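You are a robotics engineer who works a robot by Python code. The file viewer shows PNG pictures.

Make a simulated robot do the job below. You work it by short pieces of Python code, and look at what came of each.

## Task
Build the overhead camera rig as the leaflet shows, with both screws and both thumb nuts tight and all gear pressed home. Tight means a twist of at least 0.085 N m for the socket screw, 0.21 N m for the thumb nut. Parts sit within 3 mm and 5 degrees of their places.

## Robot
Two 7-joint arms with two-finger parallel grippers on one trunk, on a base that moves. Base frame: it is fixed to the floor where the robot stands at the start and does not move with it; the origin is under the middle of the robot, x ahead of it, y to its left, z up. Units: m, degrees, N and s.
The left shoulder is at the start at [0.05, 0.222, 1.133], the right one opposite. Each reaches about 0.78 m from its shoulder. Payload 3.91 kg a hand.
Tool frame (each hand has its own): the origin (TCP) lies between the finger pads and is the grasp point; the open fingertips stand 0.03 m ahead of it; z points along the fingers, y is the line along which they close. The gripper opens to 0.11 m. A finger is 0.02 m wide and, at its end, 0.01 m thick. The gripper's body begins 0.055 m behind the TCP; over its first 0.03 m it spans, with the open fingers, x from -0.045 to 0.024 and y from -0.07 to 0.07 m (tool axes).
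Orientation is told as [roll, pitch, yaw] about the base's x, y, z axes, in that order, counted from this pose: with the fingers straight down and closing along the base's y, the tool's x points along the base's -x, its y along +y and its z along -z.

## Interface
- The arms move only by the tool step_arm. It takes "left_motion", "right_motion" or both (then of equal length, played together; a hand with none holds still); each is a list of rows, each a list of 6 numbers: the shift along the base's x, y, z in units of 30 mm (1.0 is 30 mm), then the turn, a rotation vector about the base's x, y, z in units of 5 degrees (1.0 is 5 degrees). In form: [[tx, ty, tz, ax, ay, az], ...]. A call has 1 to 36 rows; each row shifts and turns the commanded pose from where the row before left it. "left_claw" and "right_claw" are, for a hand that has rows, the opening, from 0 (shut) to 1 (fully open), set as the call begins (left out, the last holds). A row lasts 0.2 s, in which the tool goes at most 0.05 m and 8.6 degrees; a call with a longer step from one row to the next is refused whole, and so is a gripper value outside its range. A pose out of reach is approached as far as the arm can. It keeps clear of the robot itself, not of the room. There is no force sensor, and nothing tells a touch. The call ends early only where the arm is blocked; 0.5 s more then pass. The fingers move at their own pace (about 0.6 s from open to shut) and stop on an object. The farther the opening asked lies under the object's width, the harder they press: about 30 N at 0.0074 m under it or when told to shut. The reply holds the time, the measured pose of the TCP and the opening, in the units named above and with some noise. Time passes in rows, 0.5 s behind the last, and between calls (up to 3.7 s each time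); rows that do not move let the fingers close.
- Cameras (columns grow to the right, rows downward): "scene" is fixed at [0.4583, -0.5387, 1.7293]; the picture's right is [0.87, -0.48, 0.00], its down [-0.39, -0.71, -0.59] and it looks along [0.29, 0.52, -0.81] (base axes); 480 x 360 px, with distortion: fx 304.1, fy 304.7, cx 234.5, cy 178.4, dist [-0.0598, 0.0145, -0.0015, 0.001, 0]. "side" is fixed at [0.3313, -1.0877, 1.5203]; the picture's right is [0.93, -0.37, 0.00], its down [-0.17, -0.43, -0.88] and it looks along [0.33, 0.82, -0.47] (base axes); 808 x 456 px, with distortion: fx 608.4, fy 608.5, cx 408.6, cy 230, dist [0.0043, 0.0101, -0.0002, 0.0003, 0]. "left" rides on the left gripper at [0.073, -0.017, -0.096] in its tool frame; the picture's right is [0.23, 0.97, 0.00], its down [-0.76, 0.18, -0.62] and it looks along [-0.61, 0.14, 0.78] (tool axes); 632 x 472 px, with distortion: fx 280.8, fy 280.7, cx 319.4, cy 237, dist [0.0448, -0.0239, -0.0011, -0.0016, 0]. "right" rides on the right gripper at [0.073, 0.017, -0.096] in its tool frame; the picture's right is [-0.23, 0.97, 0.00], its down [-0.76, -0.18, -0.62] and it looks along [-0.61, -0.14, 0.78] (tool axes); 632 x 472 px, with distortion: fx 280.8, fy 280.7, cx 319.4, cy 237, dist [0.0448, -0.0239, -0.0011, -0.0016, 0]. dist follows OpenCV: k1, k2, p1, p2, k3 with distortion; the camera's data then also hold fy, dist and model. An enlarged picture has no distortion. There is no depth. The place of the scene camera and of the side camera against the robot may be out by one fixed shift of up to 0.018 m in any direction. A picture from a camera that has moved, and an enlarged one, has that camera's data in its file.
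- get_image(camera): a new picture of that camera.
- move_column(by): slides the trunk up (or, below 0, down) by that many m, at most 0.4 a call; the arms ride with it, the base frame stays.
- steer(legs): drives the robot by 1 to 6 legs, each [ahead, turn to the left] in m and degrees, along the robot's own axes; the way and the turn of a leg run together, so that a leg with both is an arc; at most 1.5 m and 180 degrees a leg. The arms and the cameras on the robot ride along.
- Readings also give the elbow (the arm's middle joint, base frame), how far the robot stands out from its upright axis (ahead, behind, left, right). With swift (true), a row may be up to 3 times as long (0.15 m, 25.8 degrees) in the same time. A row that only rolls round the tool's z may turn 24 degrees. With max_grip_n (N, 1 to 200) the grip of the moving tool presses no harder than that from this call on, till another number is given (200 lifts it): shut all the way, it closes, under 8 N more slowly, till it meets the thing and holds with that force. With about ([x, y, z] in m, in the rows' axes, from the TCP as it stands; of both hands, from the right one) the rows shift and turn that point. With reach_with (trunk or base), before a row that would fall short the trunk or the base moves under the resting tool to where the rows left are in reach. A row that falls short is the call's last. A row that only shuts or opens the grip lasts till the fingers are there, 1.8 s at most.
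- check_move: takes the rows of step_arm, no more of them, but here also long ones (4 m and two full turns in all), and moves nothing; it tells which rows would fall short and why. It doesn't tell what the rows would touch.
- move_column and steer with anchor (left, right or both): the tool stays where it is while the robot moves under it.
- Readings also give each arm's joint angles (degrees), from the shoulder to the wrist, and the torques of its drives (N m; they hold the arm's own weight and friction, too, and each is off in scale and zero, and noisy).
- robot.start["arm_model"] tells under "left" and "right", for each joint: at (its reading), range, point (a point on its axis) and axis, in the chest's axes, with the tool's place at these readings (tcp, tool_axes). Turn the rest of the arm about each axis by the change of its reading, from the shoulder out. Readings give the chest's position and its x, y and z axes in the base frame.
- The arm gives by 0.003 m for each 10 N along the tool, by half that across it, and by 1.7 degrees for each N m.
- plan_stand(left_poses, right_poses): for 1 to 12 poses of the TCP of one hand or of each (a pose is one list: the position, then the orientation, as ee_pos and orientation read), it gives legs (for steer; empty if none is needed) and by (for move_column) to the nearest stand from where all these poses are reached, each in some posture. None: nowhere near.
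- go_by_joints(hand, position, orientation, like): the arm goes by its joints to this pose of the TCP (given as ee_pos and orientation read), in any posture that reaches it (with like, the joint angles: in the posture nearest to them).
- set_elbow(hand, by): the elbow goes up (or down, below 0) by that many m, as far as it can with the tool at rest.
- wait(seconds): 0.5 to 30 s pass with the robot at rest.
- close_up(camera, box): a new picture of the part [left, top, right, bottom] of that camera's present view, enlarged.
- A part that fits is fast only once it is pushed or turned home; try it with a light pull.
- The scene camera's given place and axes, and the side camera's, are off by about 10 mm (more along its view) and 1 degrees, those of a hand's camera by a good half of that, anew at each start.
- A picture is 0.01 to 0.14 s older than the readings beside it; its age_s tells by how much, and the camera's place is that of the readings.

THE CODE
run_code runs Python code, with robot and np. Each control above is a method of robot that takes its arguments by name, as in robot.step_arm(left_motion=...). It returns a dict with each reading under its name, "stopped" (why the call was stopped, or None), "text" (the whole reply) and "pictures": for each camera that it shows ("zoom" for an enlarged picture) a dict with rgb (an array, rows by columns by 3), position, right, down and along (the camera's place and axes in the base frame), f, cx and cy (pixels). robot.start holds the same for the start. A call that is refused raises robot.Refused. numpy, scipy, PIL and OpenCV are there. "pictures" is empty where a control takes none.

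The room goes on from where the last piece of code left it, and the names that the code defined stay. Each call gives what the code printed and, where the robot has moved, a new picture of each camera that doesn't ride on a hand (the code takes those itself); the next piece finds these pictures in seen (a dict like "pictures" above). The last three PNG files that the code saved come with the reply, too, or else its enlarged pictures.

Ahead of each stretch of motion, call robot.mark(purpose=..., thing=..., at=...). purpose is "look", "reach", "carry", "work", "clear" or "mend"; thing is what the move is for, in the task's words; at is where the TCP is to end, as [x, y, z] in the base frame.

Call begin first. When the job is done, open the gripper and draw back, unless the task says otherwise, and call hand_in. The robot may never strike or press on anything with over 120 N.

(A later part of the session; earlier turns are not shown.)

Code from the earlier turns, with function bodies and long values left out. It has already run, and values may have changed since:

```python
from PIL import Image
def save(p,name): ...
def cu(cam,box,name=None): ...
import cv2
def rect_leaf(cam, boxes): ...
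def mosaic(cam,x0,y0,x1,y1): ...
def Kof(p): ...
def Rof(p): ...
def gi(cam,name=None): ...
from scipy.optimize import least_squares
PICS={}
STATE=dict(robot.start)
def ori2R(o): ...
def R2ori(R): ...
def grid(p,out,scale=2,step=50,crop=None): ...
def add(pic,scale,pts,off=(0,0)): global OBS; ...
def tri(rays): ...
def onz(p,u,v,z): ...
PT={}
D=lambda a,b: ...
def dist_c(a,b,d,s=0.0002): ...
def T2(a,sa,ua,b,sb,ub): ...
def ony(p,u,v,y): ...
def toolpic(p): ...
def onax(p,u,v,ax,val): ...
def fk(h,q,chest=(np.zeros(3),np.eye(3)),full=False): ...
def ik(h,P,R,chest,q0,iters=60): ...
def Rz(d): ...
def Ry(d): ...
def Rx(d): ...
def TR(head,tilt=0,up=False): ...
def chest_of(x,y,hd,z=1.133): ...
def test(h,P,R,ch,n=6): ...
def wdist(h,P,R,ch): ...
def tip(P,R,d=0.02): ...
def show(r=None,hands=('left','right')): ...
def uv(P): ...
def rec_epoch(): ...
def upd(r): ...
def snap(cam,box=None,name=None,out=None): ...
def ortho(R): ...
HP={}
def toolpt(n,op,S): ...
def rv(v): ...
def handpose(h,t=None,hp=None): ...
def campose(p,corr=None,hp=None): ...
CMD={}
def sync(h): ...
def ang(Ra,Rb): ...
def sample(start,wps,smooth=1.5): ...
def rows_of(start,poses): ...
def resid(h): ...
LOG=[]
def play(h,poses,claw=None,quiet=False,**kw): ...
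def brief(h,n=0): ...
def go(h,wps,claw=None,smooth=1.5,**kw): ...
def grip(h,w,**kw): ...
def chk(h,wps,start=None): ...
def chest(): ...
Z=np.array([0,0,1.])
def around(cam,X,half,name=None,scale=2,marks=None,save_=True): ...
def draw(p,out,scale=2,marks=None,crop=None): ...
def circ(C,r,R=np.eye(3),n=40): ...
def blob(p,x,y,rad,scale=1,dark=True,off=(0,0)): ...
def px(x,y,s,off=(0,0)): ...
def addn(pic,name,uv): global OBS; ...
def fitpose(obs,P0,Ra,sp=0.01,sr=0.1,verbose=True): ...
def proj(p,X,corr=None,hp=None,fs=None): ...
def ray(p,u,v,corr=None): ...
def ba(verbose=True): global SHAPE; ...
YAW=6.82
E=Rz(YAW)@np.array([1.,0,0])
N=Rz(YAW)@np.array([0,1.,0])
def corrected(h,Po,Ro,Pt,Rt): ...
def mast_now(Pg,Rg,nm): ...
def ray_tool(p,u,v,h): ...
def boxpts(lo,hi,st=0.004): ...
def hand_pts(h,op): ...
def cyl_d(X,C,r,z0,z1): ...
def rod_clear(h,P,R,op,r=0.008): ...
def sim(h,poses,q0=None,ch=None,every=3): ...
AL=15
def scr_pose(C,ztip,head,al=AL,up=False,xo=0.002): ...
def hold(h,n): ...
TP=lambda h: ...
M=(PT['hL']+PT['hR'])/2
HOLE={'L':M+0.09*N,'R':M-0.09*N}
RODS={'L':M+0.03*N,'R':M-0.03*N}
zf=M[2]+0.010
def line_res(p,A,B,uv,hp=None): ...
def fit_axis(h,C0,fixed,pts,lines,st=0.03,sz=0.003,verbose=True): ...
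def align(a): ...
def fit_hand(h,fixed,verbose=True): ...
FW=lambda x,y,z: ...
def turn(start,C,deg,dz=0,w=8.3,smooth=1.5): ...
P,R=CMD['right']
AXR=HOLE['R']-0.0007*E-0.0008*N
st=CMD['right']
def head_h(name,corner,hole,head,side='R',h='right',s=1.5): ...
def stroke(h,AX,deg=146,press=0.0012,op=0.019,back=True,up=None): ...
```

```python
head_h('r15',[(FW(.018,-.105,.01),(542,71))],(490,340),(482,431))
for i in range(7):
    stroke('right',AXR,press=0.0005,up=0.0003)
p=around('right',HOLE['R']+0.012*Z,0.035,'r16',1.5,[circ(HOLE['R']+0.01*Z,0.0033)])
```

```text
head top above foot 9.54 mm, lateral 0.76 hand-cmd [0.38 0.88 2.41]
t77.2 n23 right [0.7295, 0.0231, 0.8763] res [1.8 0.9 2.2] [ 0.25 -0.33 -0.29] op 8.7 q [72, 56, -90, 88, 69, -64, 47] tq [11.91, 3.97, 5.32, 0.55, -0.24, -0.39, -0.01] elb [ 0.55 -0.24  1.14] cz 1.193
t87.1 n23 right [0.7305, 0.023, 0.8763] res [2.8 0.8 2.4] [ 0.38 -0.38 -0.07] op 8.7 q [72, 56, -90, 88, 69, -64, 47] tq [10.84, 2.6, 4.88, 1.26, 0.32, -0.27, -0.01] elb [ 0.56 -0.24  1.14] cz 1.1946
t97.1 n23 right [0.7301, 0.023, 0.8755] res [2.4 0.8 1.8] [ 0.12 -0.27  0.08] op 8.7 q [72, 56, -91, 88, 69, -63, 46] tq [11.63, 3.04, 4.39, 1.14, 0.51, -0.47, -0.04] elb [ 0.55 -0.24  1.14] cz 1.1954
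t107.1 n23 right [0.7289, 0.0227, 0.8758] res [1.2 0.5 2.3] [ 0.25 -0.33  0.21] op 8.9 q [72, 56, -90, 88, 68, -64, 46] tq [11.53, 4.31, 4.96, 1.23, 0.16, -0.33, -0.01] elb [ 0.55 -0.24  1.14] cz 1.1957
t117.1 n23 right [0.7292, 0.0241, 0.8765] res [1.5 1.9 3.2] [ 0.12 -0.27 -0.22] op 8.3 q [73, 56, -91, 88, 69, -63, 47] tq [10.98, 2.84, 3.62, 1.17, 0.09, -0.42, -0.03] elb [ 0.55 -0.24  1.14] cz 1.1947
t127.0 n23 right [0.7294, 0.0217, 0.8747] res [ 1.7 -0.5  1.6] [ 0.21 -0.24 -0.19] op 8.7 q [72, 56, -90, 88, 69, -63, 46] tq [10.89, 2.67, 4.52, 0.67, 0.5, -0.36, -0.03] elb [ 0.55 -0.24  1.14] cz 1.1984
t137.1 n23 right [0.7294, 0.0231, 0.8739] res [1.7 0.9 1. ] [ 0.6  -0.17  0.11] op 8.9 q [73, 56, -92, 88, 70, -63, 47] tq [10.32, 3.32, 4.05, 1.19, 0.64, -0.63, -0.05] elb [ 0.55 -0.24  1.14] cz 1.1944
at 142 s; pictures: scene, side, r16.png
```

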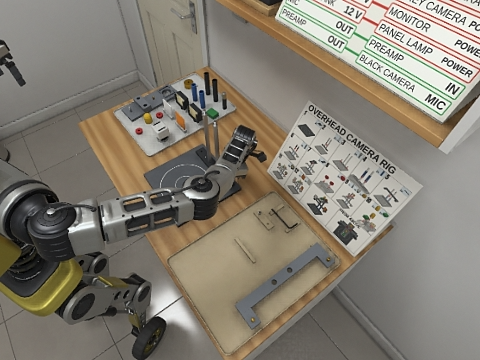

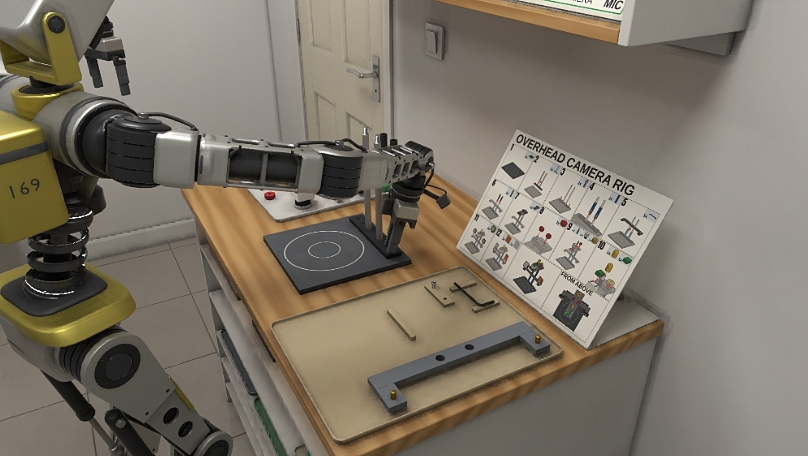

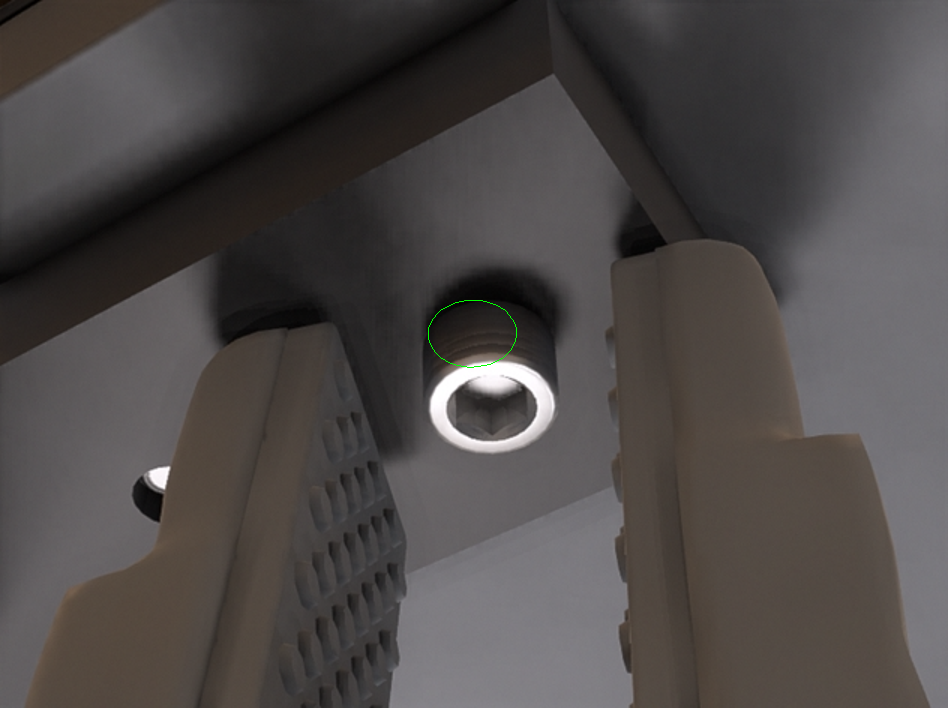

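```python
head_h('r16',[(FW(.018,-.105,.01),(554,73))],(501,342),(493,407))
Pt,Rt=handpose('right');print('tip point true',(Pt+Rt@np.array([0.002,0,0.03])-HOLE['R']-0.01*Z)*1000,'low corner',(Pt+Rt@np.array([0.0097,0,0.03]))[2]-zf)
print([ (round(s['t'],1),np.round((np.array(s['right_ee_pos'])-c[0])*1000,1).tolist()) for h,c,s in LOG[-20:]])
```

```text
head top above foot 6.84 mm, lateral 0.77 hand-cmd [0.93 1.49 2.61]
tip point true [-0.0472  0.4336  4.7095] low corner 0.002717183498381237
[(47.0, [2.0, 0.3, 0.7]), (51.9, [-0.1, 0.3, 0.4]), (57.1, [1.2, 1.3, 1.2]), (62.0, [0.1, 0.3, 1.4]), (67.1, [1.4, 0.7, 1.5]), (72.0, [-0.9, 0.0, 2.0]), (77.2, [1.8, 0.9, 2.2]), (82.0, [0.7, 0.5, 2.1]), (87.1, [2.8, 0.8, 2.4]), (92.0, [0.0, -0.9, 1.7]), (97.1, [2.4, 0.8, 1.8]), (101.9, [-0.1, 1.1, 0.8]), (107.1, [1.2, 0.5, 2.3]), (111.9, [-0.3, -0.4, 1.3]), (117.1, [1.5, 1.9, 3.2]), (121.9, [1.9, 0.1, 1.0]), (127.0, [1.7, -0.5, 1.6]), (131.9, [-1.7, -0.3, 1.2]), (137.1, [1.7, 0.9, 1.0]), (142.0, [-0.6, -0.1, 2.7])]
at 142 s; pictures: none, as the robot has not moved
```

```python
def stroke(h,AX,deg=146,press=0.0005,op=0.019,back=True,up=None,pre=0.0,**kw):
    st=CMD[h];st=(st[0]-pre*Z,st[1]);st2=(st[0]-0.6*press*Z,st[1])
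    if pre: play(h,[st],quiet=True)
    play(h,[st,st]+[st2]+turn(st2,AX,-deg,-0.4*press),claw=0.0,**kw)
    if back: play(h,hold(h,1)+turn(CMD[h],AX,deg,press if up is None else up),claw=op,quiet=True)
stroke('right',AXR,pre=0.0013,press=0.0004)
p=around('right',HOLE['R']+0.012*Z,0.035,'r17',1.0)
stroke('right',AXR,press=0.0004,back=False)
p=around('right',HOLE['R']+0.012*Z,0.035,'r18',1.0)
```

```text
t147.7 n23 right [0.7296, 0.0228, 0.8745] res [1.9 0.6 3. ] [ 0.2  -0.46 -0.02] op 8.3 q [74, 55, -94, 88, 70, -62, 47] tq [11.04, 2.49, 4.28, 0.64, 0.29, -0.32, -0.02] elb [ 0.56 -0.24  1.15] cz 1.1969
t157.5 n23 right [0.7286, 0.0231, 0.8736] res [0.9 0.9 2.1] [ 0.16 -0.37  0.18] op 8.8 q [73, 55, -93, 87, 69, -62, 47] tq [9.35, 3.57, 3.88, 1.51, 0.54, -0.27, 0.01] elb [ 0.55 -0.24  1.15] cz 1.2016
at 158 s; pictures: scene, side, r17.png, r18.png
```

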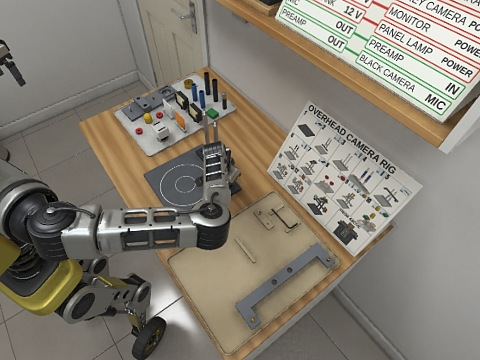

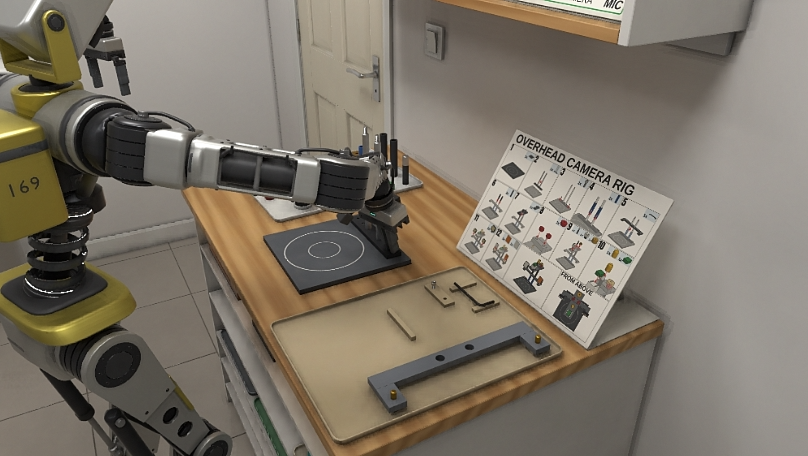

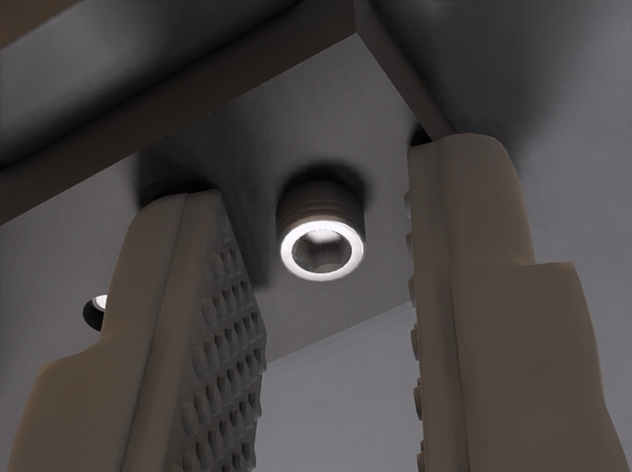

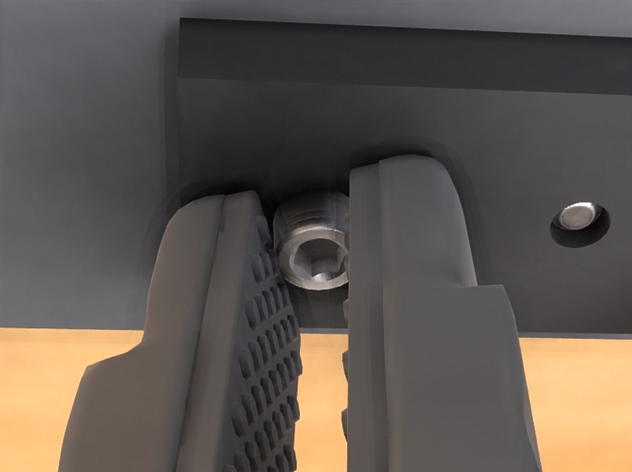

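```python
play('right',hold('right',1)+turn(CMD['right'],AXR,146,0.0003),claw=0.019)
p=around('right',HOLE['R']+0.014*Z,0.02,'r19',1.0)
st=CMD['right']
play('right',[st,st]+turn(st,AXR,-73,-0.0002),claw=0.0)
p=around('right',HOLE['R']+0.014*Z,0.02,'r20',1.0)
```

```text
t162.4 n21 right [0.7375, 0.023, 0.8731] res [-0.7  0.   1.3] [ 0.06 -0.21  0.15] op 18.9 q [75, 40, -91, 50, 100, -84, -129] tq [13.1, 1.83, 3.67, 0.14, 0.37, -0.02, -0.02] elb [ 0.57 -0.16  1.13] cz 1.1954
t165.6 n13 right [0.7335, 0.0209, 0.8734] res [0.3 2.2 1.8] [ 0.13 -0.28  0.1 ] op 8.2 q [72, 54, -89, 73, 95, -63, -49] tq [10.73, 4.98, 3.32, 0.66, 0.2, -0.58, 0.01] elb [ 0.56 -0.24  1.14] cz 1.197
at 166 s; pictures: scene, side, r19.png, r20.png
```

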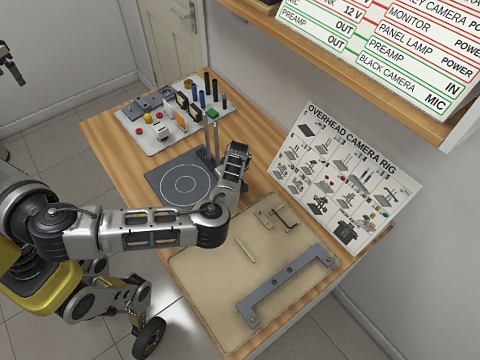

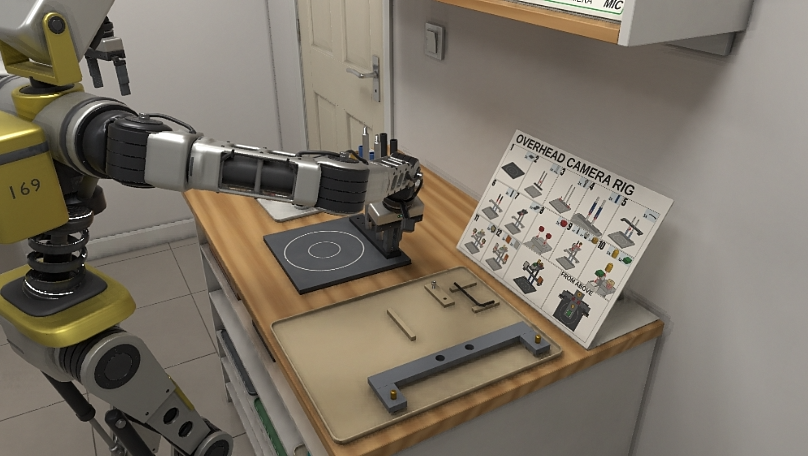

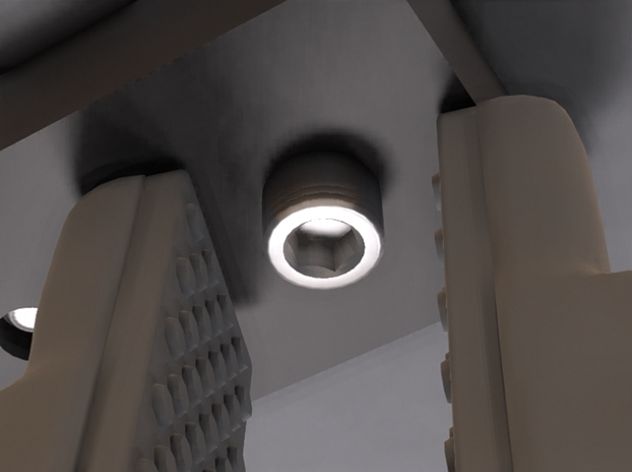

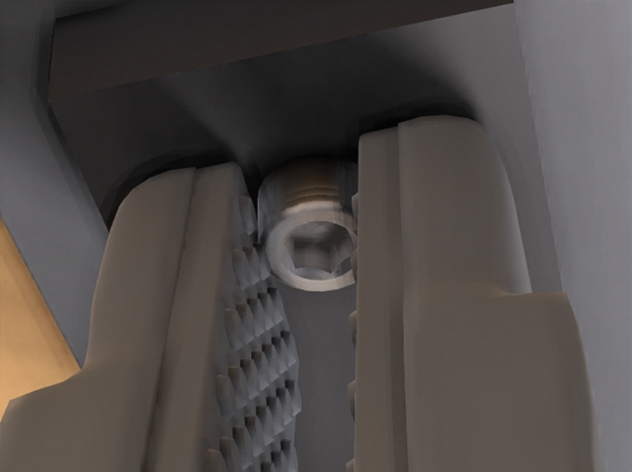

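```python
play('right',turn(CMD['right'],AXR,-73,-0.0002))
p=around('right',HOLE['R']+0.014*Z,0.02,'r21',1.0)
def topview(name,C,z,half=0.008,n=240):
    p=PICS[name];g=np.linspace(-half,half,n);X=np.array(C)[None,None,:]*[1,1,0]+z*Z-g[:,None,None]*E-g[None,:,None]*N
    uv=proj(p,X.reshape(-1,3)).reshape(n,n,2).astype(np.float32);im=cv2.remap(p['rgb'],uv[...,0],uv[...,1],cv2.INTER_CUBIC)
    return (255*(im/255.)**0.7).astype(np.uint8)
Image.fromarray(np.hstack([topview(k,HOLE['R'],zf+0.006) for k in('r16','r17','r18','r19','r20','r21')])).save('a.png')
```

```text
t168.0 n11 right [0.7279, 0.0222, 0.8738] res [ 0.2 -0.   2.4] [-0.22  0.01 -0.17] op 8.0 q [74, 55, -95, 87, 70, -62, 47] tq [11.94, 1.57, 4.8, -0.12, -0.53, 0.32, 0.01] elb [ 0.55 -0.24  1.15] cz 1.199
at 168 s; pictures: scene, side, r21.png, a.png
```

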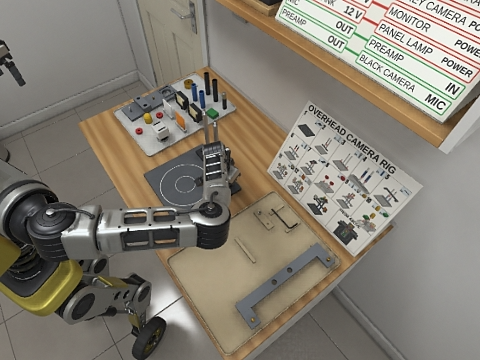

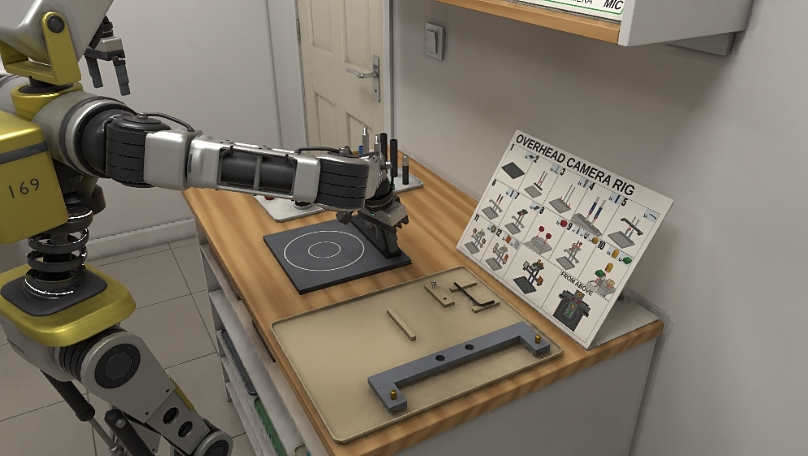

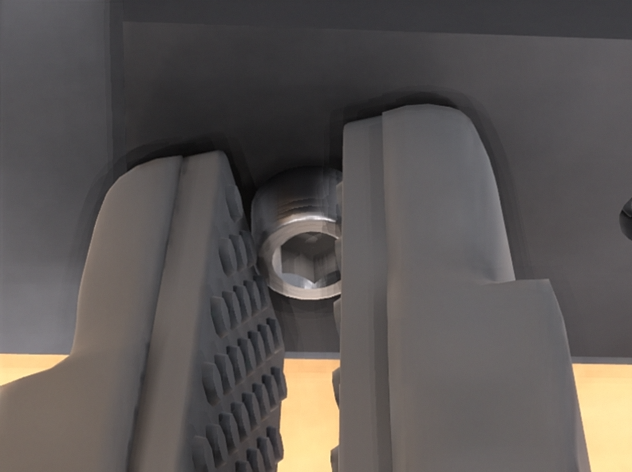

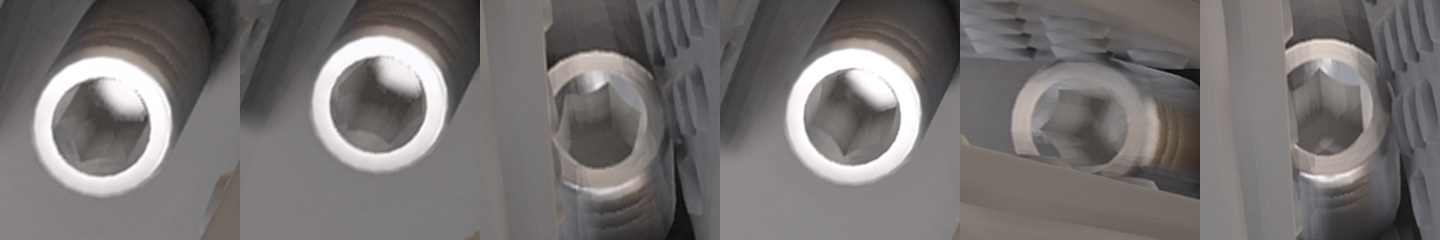

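```python
play('right',hold('right',1)+turn(CMD['right'],AXR,73,0.0002),claw=0.019)
p=around('right',HOLE['R']+0.014*Z,0.02,'r22',1.0)
p=around('side',HOLE['R']+0.014*Z,0.02,'si22',save_=False)
c=proj(p,HOLE['R']+0.014*Z);draw(p,'si22.png',6,[HOLE['R']+0.016*Z,HOLE['R']+0.010*Z],crop=(int(c[0])-70,int(c[1])-45,int(c[0])+70,int(c[1])+45))
```

```text
t171.1 n12 right [0.7334, 0.0198, 0.8738] res [0.2 1.1 2.2] [ 0.01 -0.1   0.45] op 19.2 q [72, 54, -90, 73, 96, -63, -49] tq [12.17, 3.65, 3.79, -0.25, -0.05, 0.03, -0.08] elb [ 0.55 -0.24  1.14] cz 1.1989
at 171 s; pictures: scene, side, r22.png, si22.png
```

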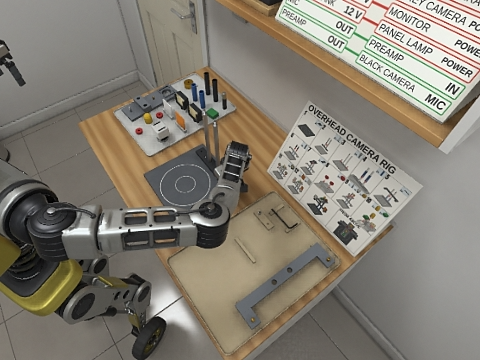

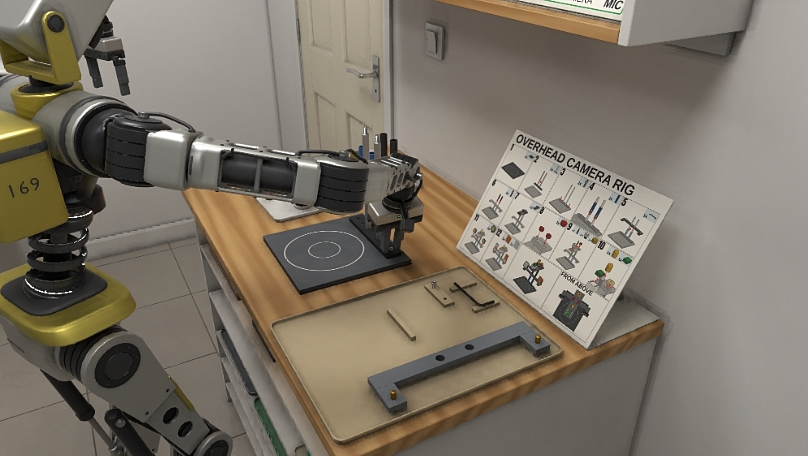

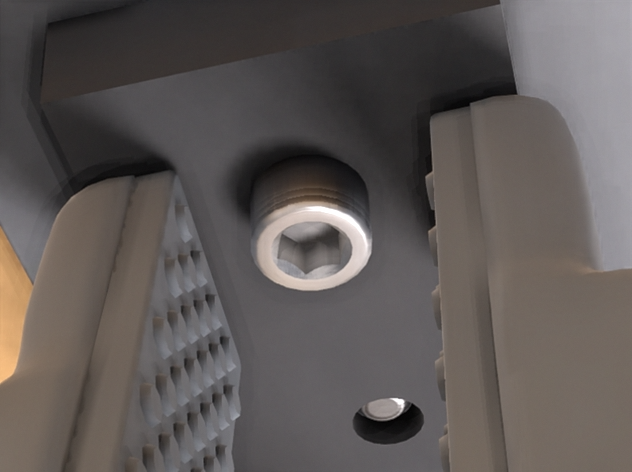

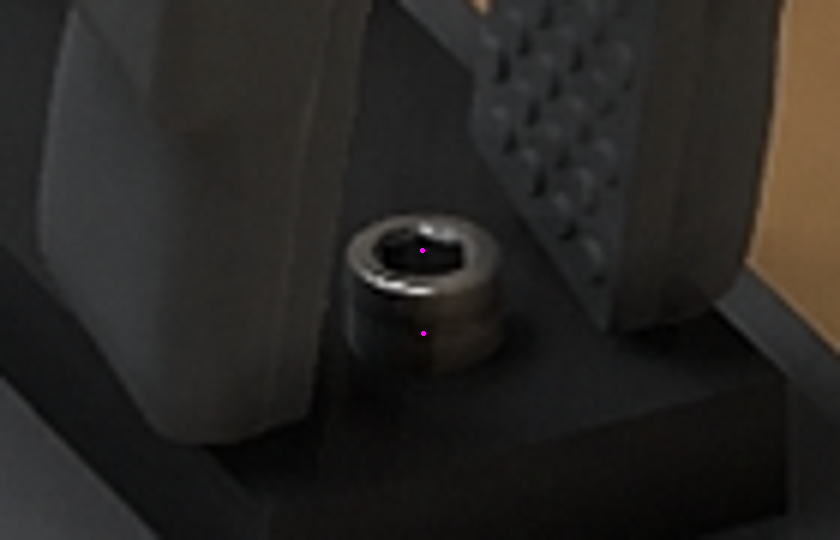

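```python
d=fit_hand('right',[('r22',FW(0,-.06,.01),px(388.5,420,1)),('r22',FW(.018,-.105,.01),px(40,106,1)),('r22',FW(-.018,-.105,.01),px(502,4,1))])
Pt,Rt=handpose('right');print('tip point true',(Pt+Rt@np.array([0.002,0,0.03])-HOLE['R']-0.01*Z)*1000,'low corner',(Pt+Rt@np.array([0.0097,0,0.03]))[2]-zf)
st=(CMD['right'][0]-0.0008*Z,CMD['right'][1])
play('right',[st,st,st],claw=0.0)
play('right',turn(st,AXR,-25,0.0))
p=around('right',HOLE['R']+0.014*Z,0.02,'r23',save_=False)
play('right',turn(CMD['right'],AXR,-25,0.0))
p=around('right',HOLE['R']+0.014*Z,0.02,'r24',1.0)
Image.fromarray(np.hstack([topview(k,HOLE['R'],zf+0.006,n=300) for k in('r21','r22','r23','r24')])).save('a.png')
```

```text
hand-cmd [0.22 1.65 2.01] res [-0.5  2.1  1.3 -2.4 -0.9  0.7]
tip point true [-0.6998  1.1181  2.5144] low corner 0.00051173738560506
t172.1 n3 right [0.7341, 0.0189, 0.8734] res [0.9 0.2 2.6] [ 0.23 -0.26 -0.1 ] op 8.6 q [72, 54, -90, 73, 96, -63, -49] tq [10.15, 3.36, 3.01, 1.17, 0.32, -0.35, -0.04] elb [ 0.55 -0.24  1.14] cz 1.1989
t173.4 n5 right [0.7317, 0.0189, 0.8735] res [ 0.9 -0.1  2.7] [ 0.29 -0.09  0.28] op 8.2 q [75, 57, -95, 81, 89, -57, -16] tq [9.99, 1.7, 3.64, 1.12, 0.58, 0.14, -0.01] elb [ 0.55 -0.25  1.15] cz 1.1936
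t174.6 n5 right [0.7295, 0.0192, 0.8739] res [ 0.6 -1.2  3.1] [ 0.08 -0.21  0.45] op 8.2 q [75, 58, -95, 86, 78, -58, 17] tq [9.28, 0.87, 3.68, 0.83, 0.51, -0.11, 0.09] elb [ 0.56 -0.25  1.15] cz 1.1935
at 175 s; pictures: scene, side, r24.png, a.png
```

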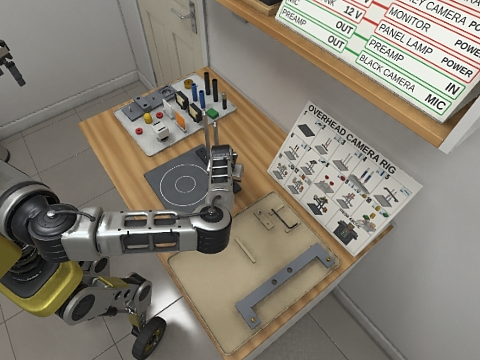

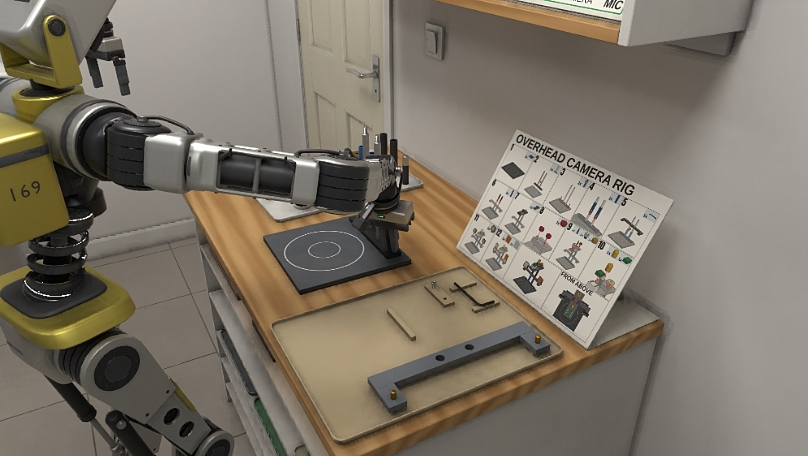

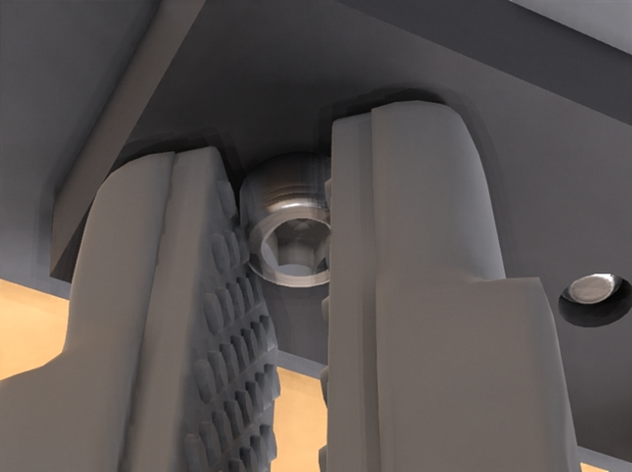

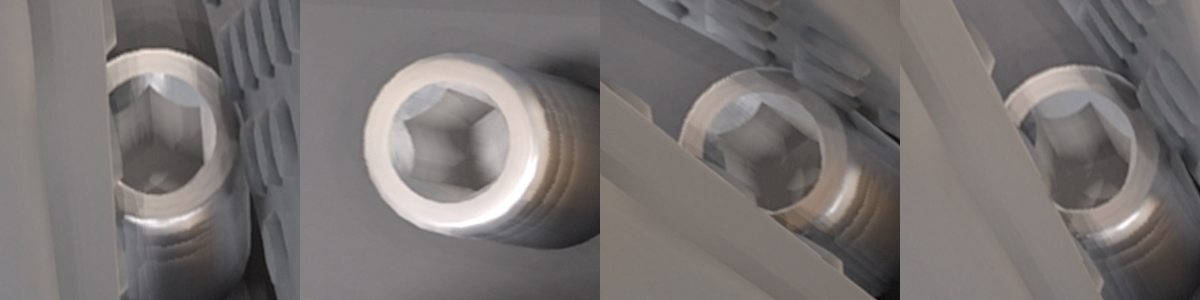

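```python
def torq(h,n=4):
    T=[]
    for i in range(n): T.append(upd(robot.wait(seconds=0.5))[h+'_joint torques'])
    T=np.array(T);print(h,'J7',T[:,6],'mean',np.round(T.mean(0),3));return T.mean(0)
torq('right',4);brief('right')
print('idle J7',np.round([s['right_joint torques'][6] for h,c,s in LOG[8:-8]],2),np.mean([s['right_joint torques'][6] for h,c,s in LOG[8:-8]]))
```

```text
right J7 [-0.02 -0.03 -0.01 -0.01] mean [ 9.76   1.242  3.712  0.832  0.542  0.007 -0.018]
t176.6 n0 right [0.7294, 0.0192, 0.8739] res [ 0.5 -1.2  3.1] [ 0.22 -0.2   0.28] op 8.3 q [75, 58, -95, 86, 78, -58, 18] tq [10.08, 0.88, 3.4, 0.47, 0.52, -0.04, -0.01] elb [ 0.56 -0.25  1.15] cz 1.1935
idle J7 [-0.08 -0.06  0.01 -0.04 -0.02 -0.04 -0.03 -0.05  0.01 -0.15 -0.01 -0.05 -0.01 -0.04 -0.04 -0.06 -0.01  0.01 -0.03 -0.04 -0.03  0.01 -0.05 -0.09  0.05 -0.02
 -0.01] -0.032222222222222215
at 177 s; pictures: scene, side
```

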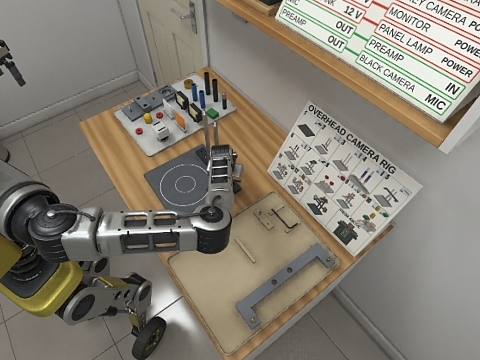

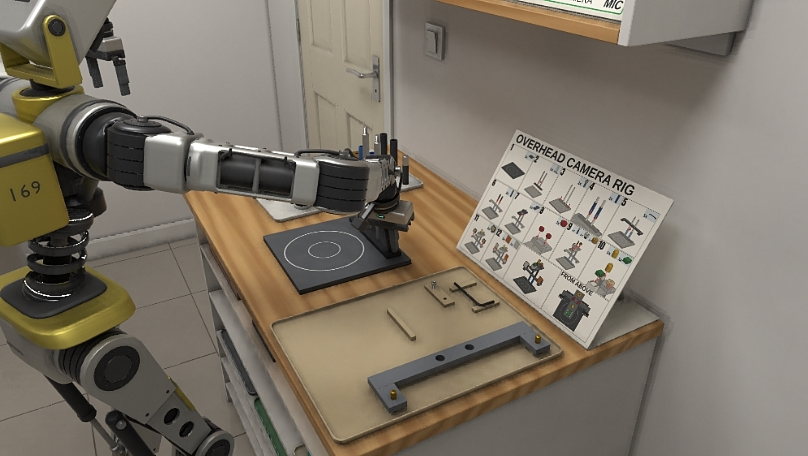

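```python
play('right',hold('right',1)+turn(CMD['right'],AXR,50,0.0006),claw=0.019)
p=around('right',HOLE['R']+0.014*Z,0.02,'r25',save_=False)
st=CMD['right']
play('right',[st,st]+turn(st,AXR,-73,0.0),claw=0.0)
p=around('right',HOLE['R']+0.014*Z,0.02,'r26',1.0)
Image.fromarray(np.hstack([topview(k,HOLE['R'],zf+0.006,n=300) for k in('r22','r24','r25','r26')])).save('a.png')
```

```text
t178.8 n9 right [0.7334, 0.0184, 0.8747] res [ 0.2 -0.3  3.3] [-0.2  -0.02 -0.22] op 18.9 q [73, 54, -90, 73, 96, -63, -48] tq [11.48, 2.45, 4.54, 1.05, 0.36, 0.09, -0.12] elb [ 0.56 -0.24  1.14] cz 1.197
t181.9 n13 right [0.7281, 0.022, 0.8742] res [ 0.4 -0.2  2.8] [-0.35  0.07  0.2 ] op 9.0 q [76, 55, -96, 87, 71, -62, 47] tq [11.46, 0.41, 4.62, 0.38, 0.13, 0.29, 0.02] elb [ 0.56 -0.24  1.15] cz 1.1975
at 182 s; pictures: scene, side, r26.png, a.png
```

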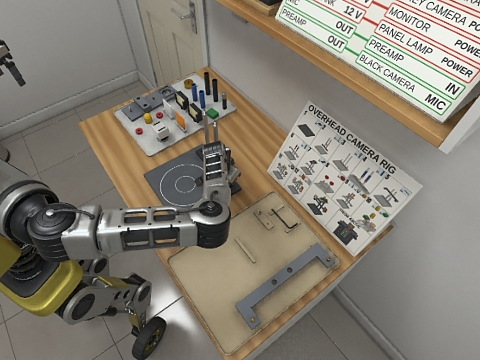

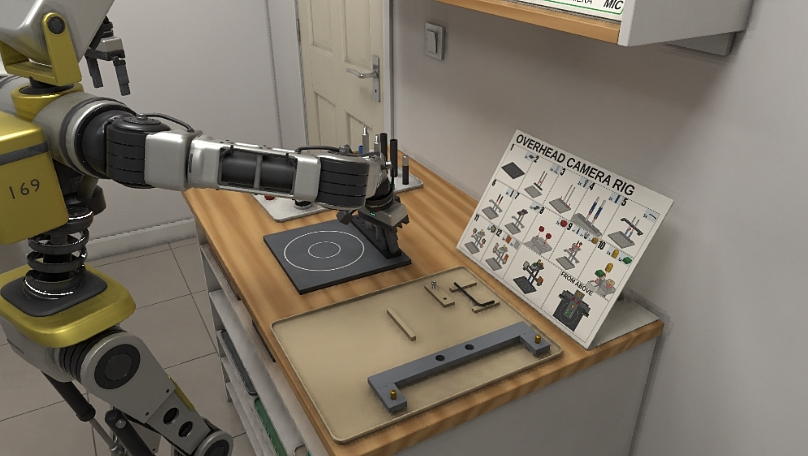

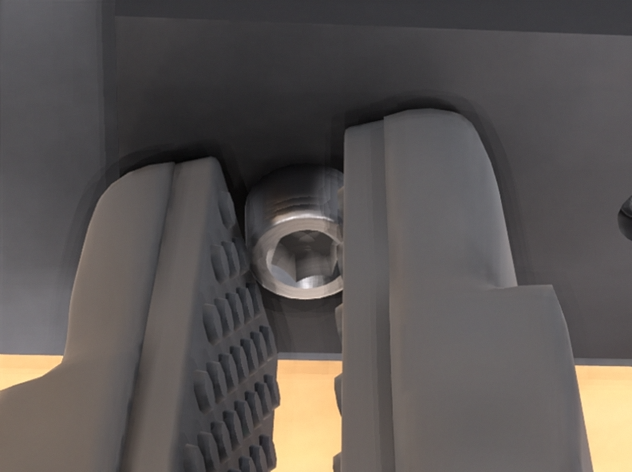

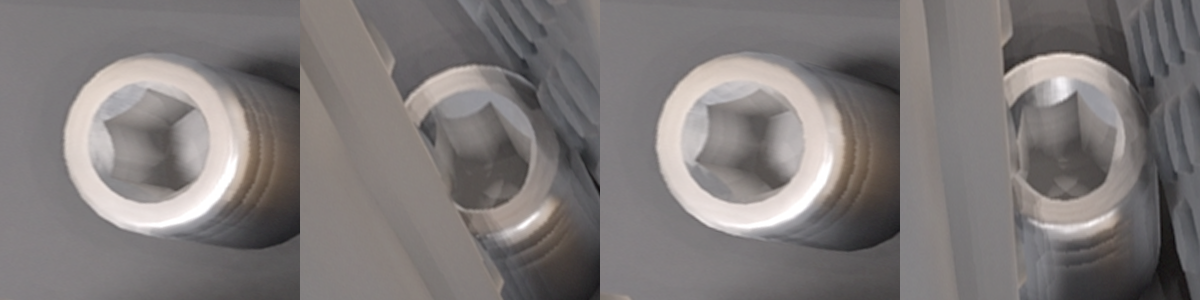

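```python
CMD['right']=(CMD['right'][0]+np.array([0.4,0.8,2.4])/1000,CMD['right'][1])
sA=PT['scrA'].copy();Ps,Rs=scr_pose(sA,sA[2]-0.0062,YAW+10)
P,R=CMD['right']
w=[(P+0.012*Z-0.003*N,R,10),(P+0.035*Z-0.03*N,R,25),(Ps+0.03*Z+0.01*N,Rs,35),(Ps+0.012*Z,Rs,15),(Ps,Rs,7)]
ps=sample(CMD['right'],w);print([round(rod_clear('right',*p,0.022)*1000) for p in ps])
HL=YAW-27
Pa,Ra=scr_pose(HOLE['L'],zf+0.004+0.022-0.0062,HL)
w2=[(Ps+0.016*Z,Rs,8),(Ps+0.04*Z-0.02*E,Rs,25),(FW(-0.085,-0.06,0.08),TR(YAW-5,AL),40),(FW(-0.085,0.085,0.075),Ra,40),(Pa+0.008*Z+0.004*N,Ra,22),(Pa,Ra,7)]
ps2=sample((Ps,Rs),w2);print([round(rod_clear('right',*p,0.01)*1000) for p in ps2])
q=sim('right',ps+ps2,every=6);chk('right',w+w2)
pts=fk('right',q,chest(),True)[2];print('forearm to rods',[cyl_d(np.linspace(pts[3],pts[5],30),C,0.008,0.83,1.095).min() for C in RODS.values()])
```

```text
[7, 10, 23, 48, 80, 114, 143, 156, 160, 160, 160]
[160, 160, 160, 154, 129, 96, 69, 53, 45, 44, 45, 45, 54, 47, 32, 24, 21, 17, 16]
0 [ 76.  55. -96.  87.  71. -62.  47.] err 0.0 elb [ 0.56 -0.24  1.15] wr [0.68 0.   1.06]
6 [ 76.  73. -95.  88.  78. -59.  34.] err 0.0 elb [ 0.51 -0.32  1.17] wr [ 0.71 -0.13  1.08]
12 [ 74.  74. -96.  85.  79. -56.  32.] err 0.0 elb [ 0.51 -0.32  1.17] wr [ 0.72 -0.15  1.06]
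18 [ 78.  63. -95. 106.  65. -72.  75.] err 0.0 elb [ 0.54 -0.28  1.16] wr [ 0.62 -0.01  1.09]
24 [ 78.  22. -92.  75.  66. -85. 108.] err 0.0 elb [ 0.56 -0.07  1.14] wr [0.6  0.21 1.09]
29 [ 77.  15. -91.  53.  67. -80.  94.] err 0.0 elb [ 0.55 -0.04  1.13] wr [0.66 0.22 1.07]
every row is in reach
forearm to rods [np.float64(0.07677838342473162), np.float64(0.10668545701554583)]
at 182 s; pictures: scene, side
```

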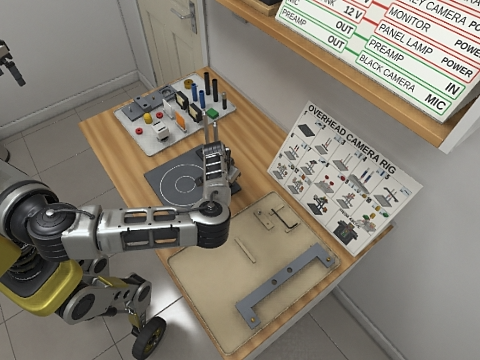

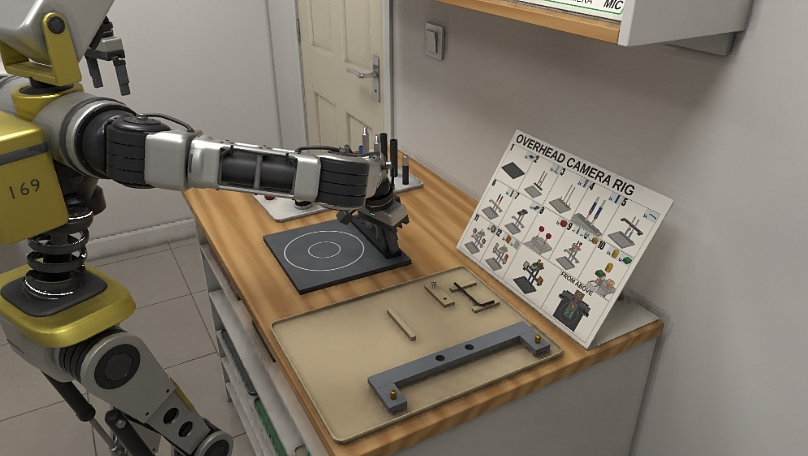

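```python
robot.mark(purpose='reach',thing='socket screw (second)',at=Ps.tolist())
play('right',hold('right',1)+ps,claw=0.022)
p=around('right',sA,0.035,'r27',1.2,[circ(sA,0.005)])
```

```text
t184.9 n12 right [0.7621, -0.1335, 0.8674] res [-0.8  1.3 -1.7] [-0.16 -0.15 -0.07] op 21.8 q [73, 73, -96, 85, 78, -54, 33] tq [9.44, 3.63, 4.76, 0.02, -0.21, 0.16, -0.03] elb [ 0.51 -0.32  1.16] cz 1.196
at 185 s; pictures: scene, side, r27.png
```

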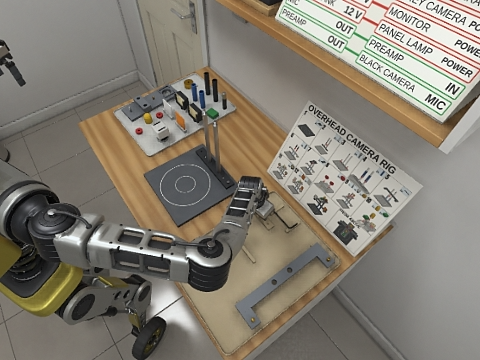

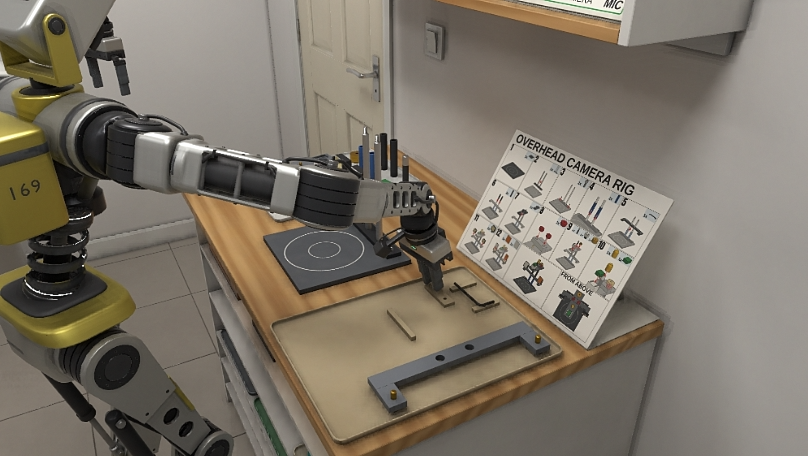

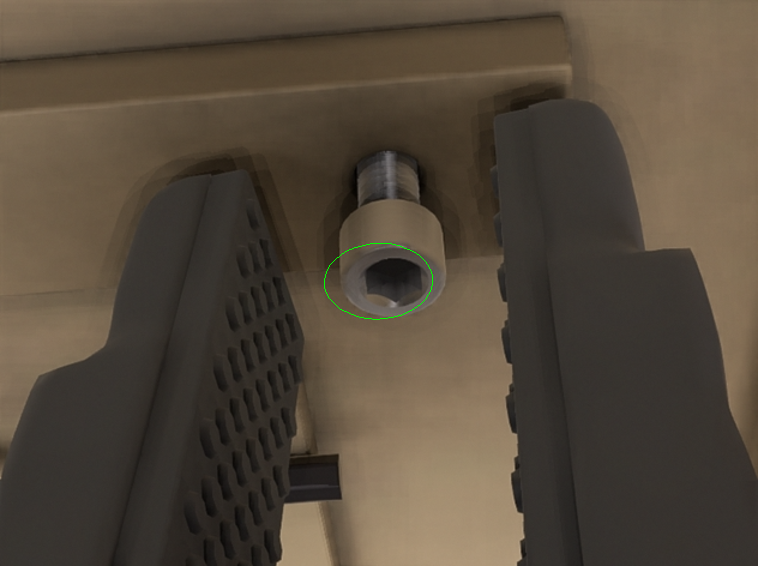

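```python
grip('right',0.0)
robot.mark(purpose='carry',thing='socket screw (second)',at=(Pa-0.015*Z).tolist())
play('right',ps2)
p=around('right',HOLE['L']+0.018*Z,0.045,'r28',1.5,[circ(HOLE['L']+0.01*Z,0.0033),circ(HOLE['L']+0.036*Z,0.005),circ(HOLE['L']+0.014*Z,0.003)])
around('side',HOLE['L']+0.018*Z,0.05,'si28',1.5,[HOLE['L']+0.01*Z,HOLE['L']+0.014*Z])
```

```text
t185.7 n1 right [0.7621, -0.1336, 0.8673] res [-0.8  1.2 -1.8] [-0.16 -0.15 -0.07] op 8.6 q [73, 73, -96, 85, 78, -54, 33] tq [10.16, 4.35, 5.07, -0.29, -0.1, 0.1, -0.03] elb [ 0.51 -0.32  1.16] cz 1.196
t189.7 n19 right [0.7051, 0.2047, 0.8899] res [-1.5 -1.1 -1. ] [ 0.   -0.    0.08] op 8.5 q [77, 16, -90, 54, 67, -80, 95] tq [16.9, 0.37, 3.78, 1.01, -0.33, -0.01, -0.06] elb [ 0.55 -0.04  1.13] cz 1.1964
at 190 s; pictures: scene, side, r28.png, si28.png
```

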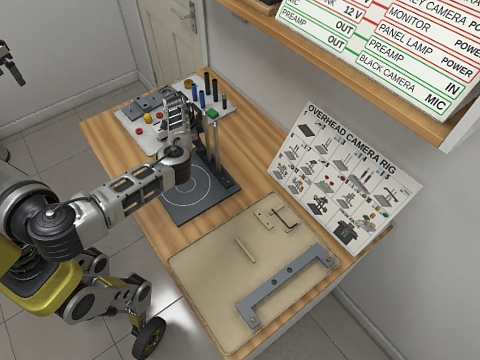

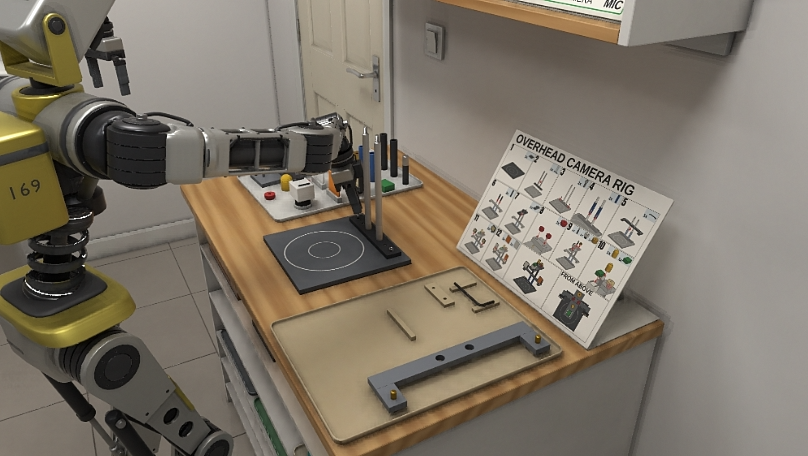

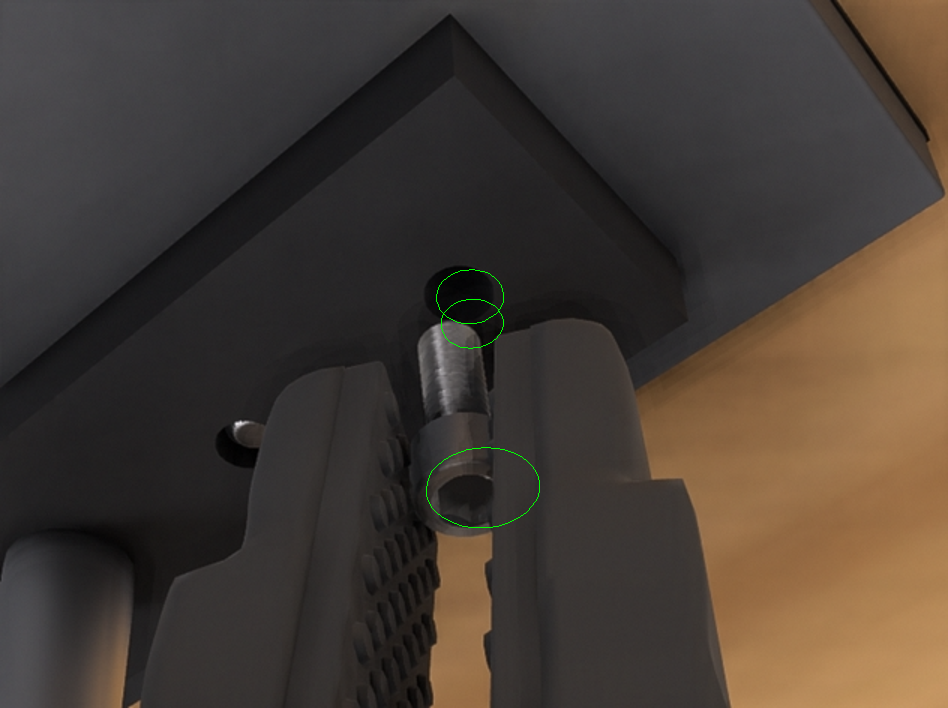

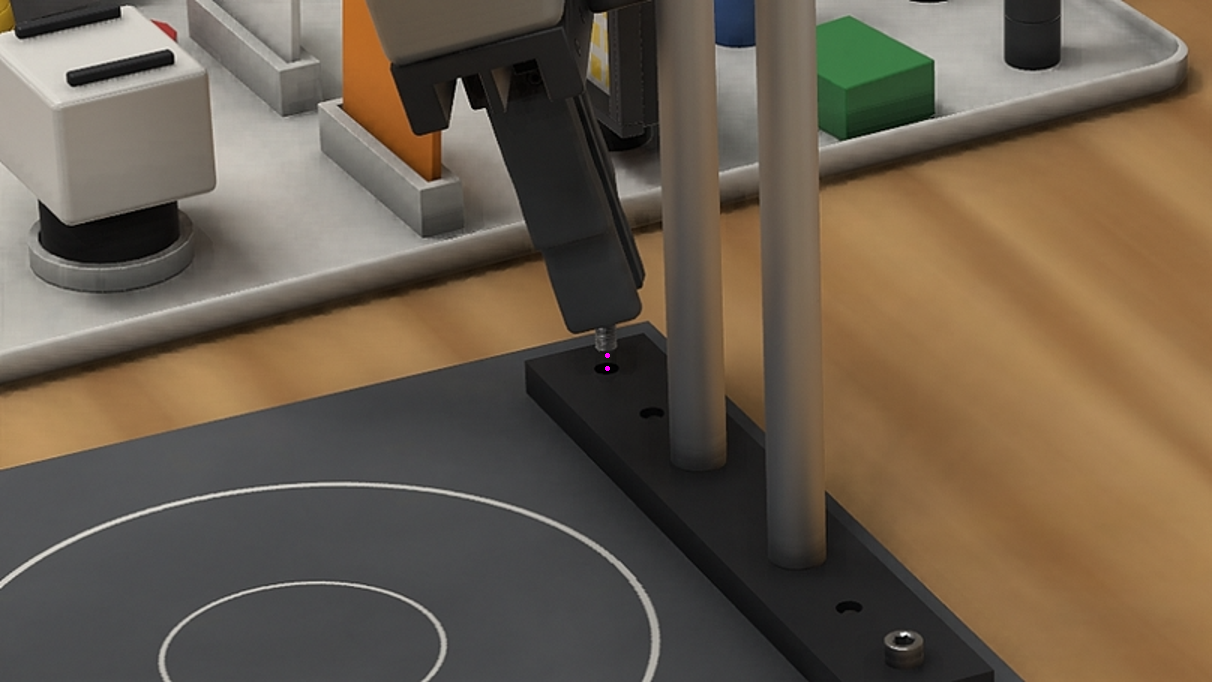

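```python
dF=-0.0003*E
C,a=fit_axis('right',HOLE['L']+0.016*Z+dF,[('r28',HOLE['L']+0.01*Z+dF,px(458,293,1.5)),('r28',FW(-.018,.105,.01)+dF,px(455,77,1.5)),('r28',FW(.018,.105,.01)+dF,px(687,320,1.5))],
  [('r28',0.022,px(467,496,1.5)),('si28',0.0,px(605,345.5,1.5))],[('r28',px(449,345,1.5)),('r28',px(455,400,1.5)),('si28',px(604.7,333,1.5))])
draw(PICS['r28'],'a.png',1.2,[circ(HOLE['L']+0.01*Z+dF,0.0033),circ(C+0.022*a,0.005),circ(C+0.016*a,0.005),circ(C+0.0006*a,0.003)])
```

```text
part d(E,N,Z) mm [-0.67 -1.07  1.23] sd [0.18 0.12 0.31] lean deg [-2.39  4.64] sd [0.93 0.61] hand-cmd [-1.7   0.08  0.35] res [ 1.4  1.1 -1.1 -1.1 -0.4 -0.4 -0.4  0.9  0.3  1.9  0.1  0.5  1.4]
at 190 s; pictures: a.png
```

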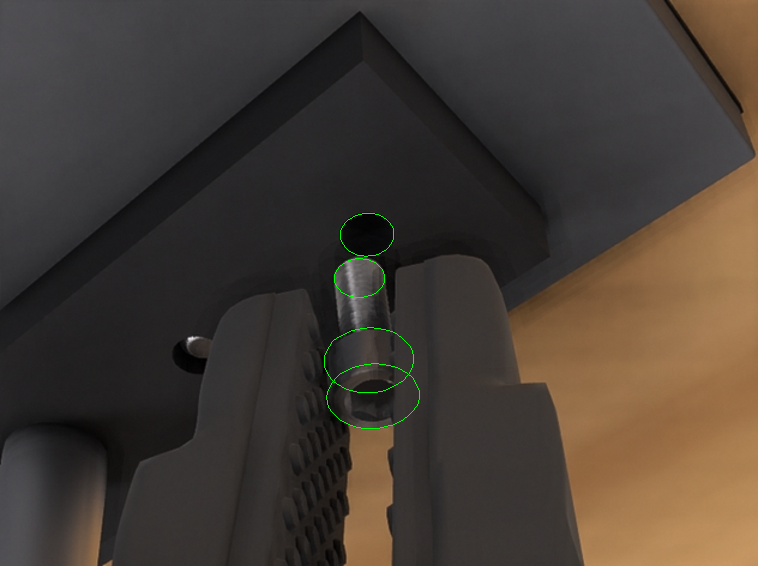

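```python
Pa2=Pa+0.0007*E+0.00095*N
go('right',[(Pa2-0.004*Z,Ra,3),(Pa2-0.009*Z,Ra,3),(Pa2-0.0165*Z+0.0005*E-0.0007*N,Ra,3.5)],smooth=1)
box28=None
p=around('right',HOLE['L']+0.014*Z,0.03,'r29',1.2,[circ(HOLE['L']+0.022*Z,0.005)])
T0=torq('right',3)
```

```text
t191.4 n7 right [0.7068, 0.2044, 0.8739] res [-0.9 -1.8 -0.5] [-0.11  0.25  0.23] op 8.6 q [75, 15, -90, 51, 66, -78, 94] tq [16.86, 0.85, 3.85, 0.0, -1.0, 0.35, -0.03] elb [ 0.55 -0.03  1.12] cz 1.1965
right J7 [-0.03 -0.05 -0.03] mean [17.373  0.583  3.543 -0.017 -0.99   0.357 -0.037]
at 193 s; pictures: scene, side, r29.png
```

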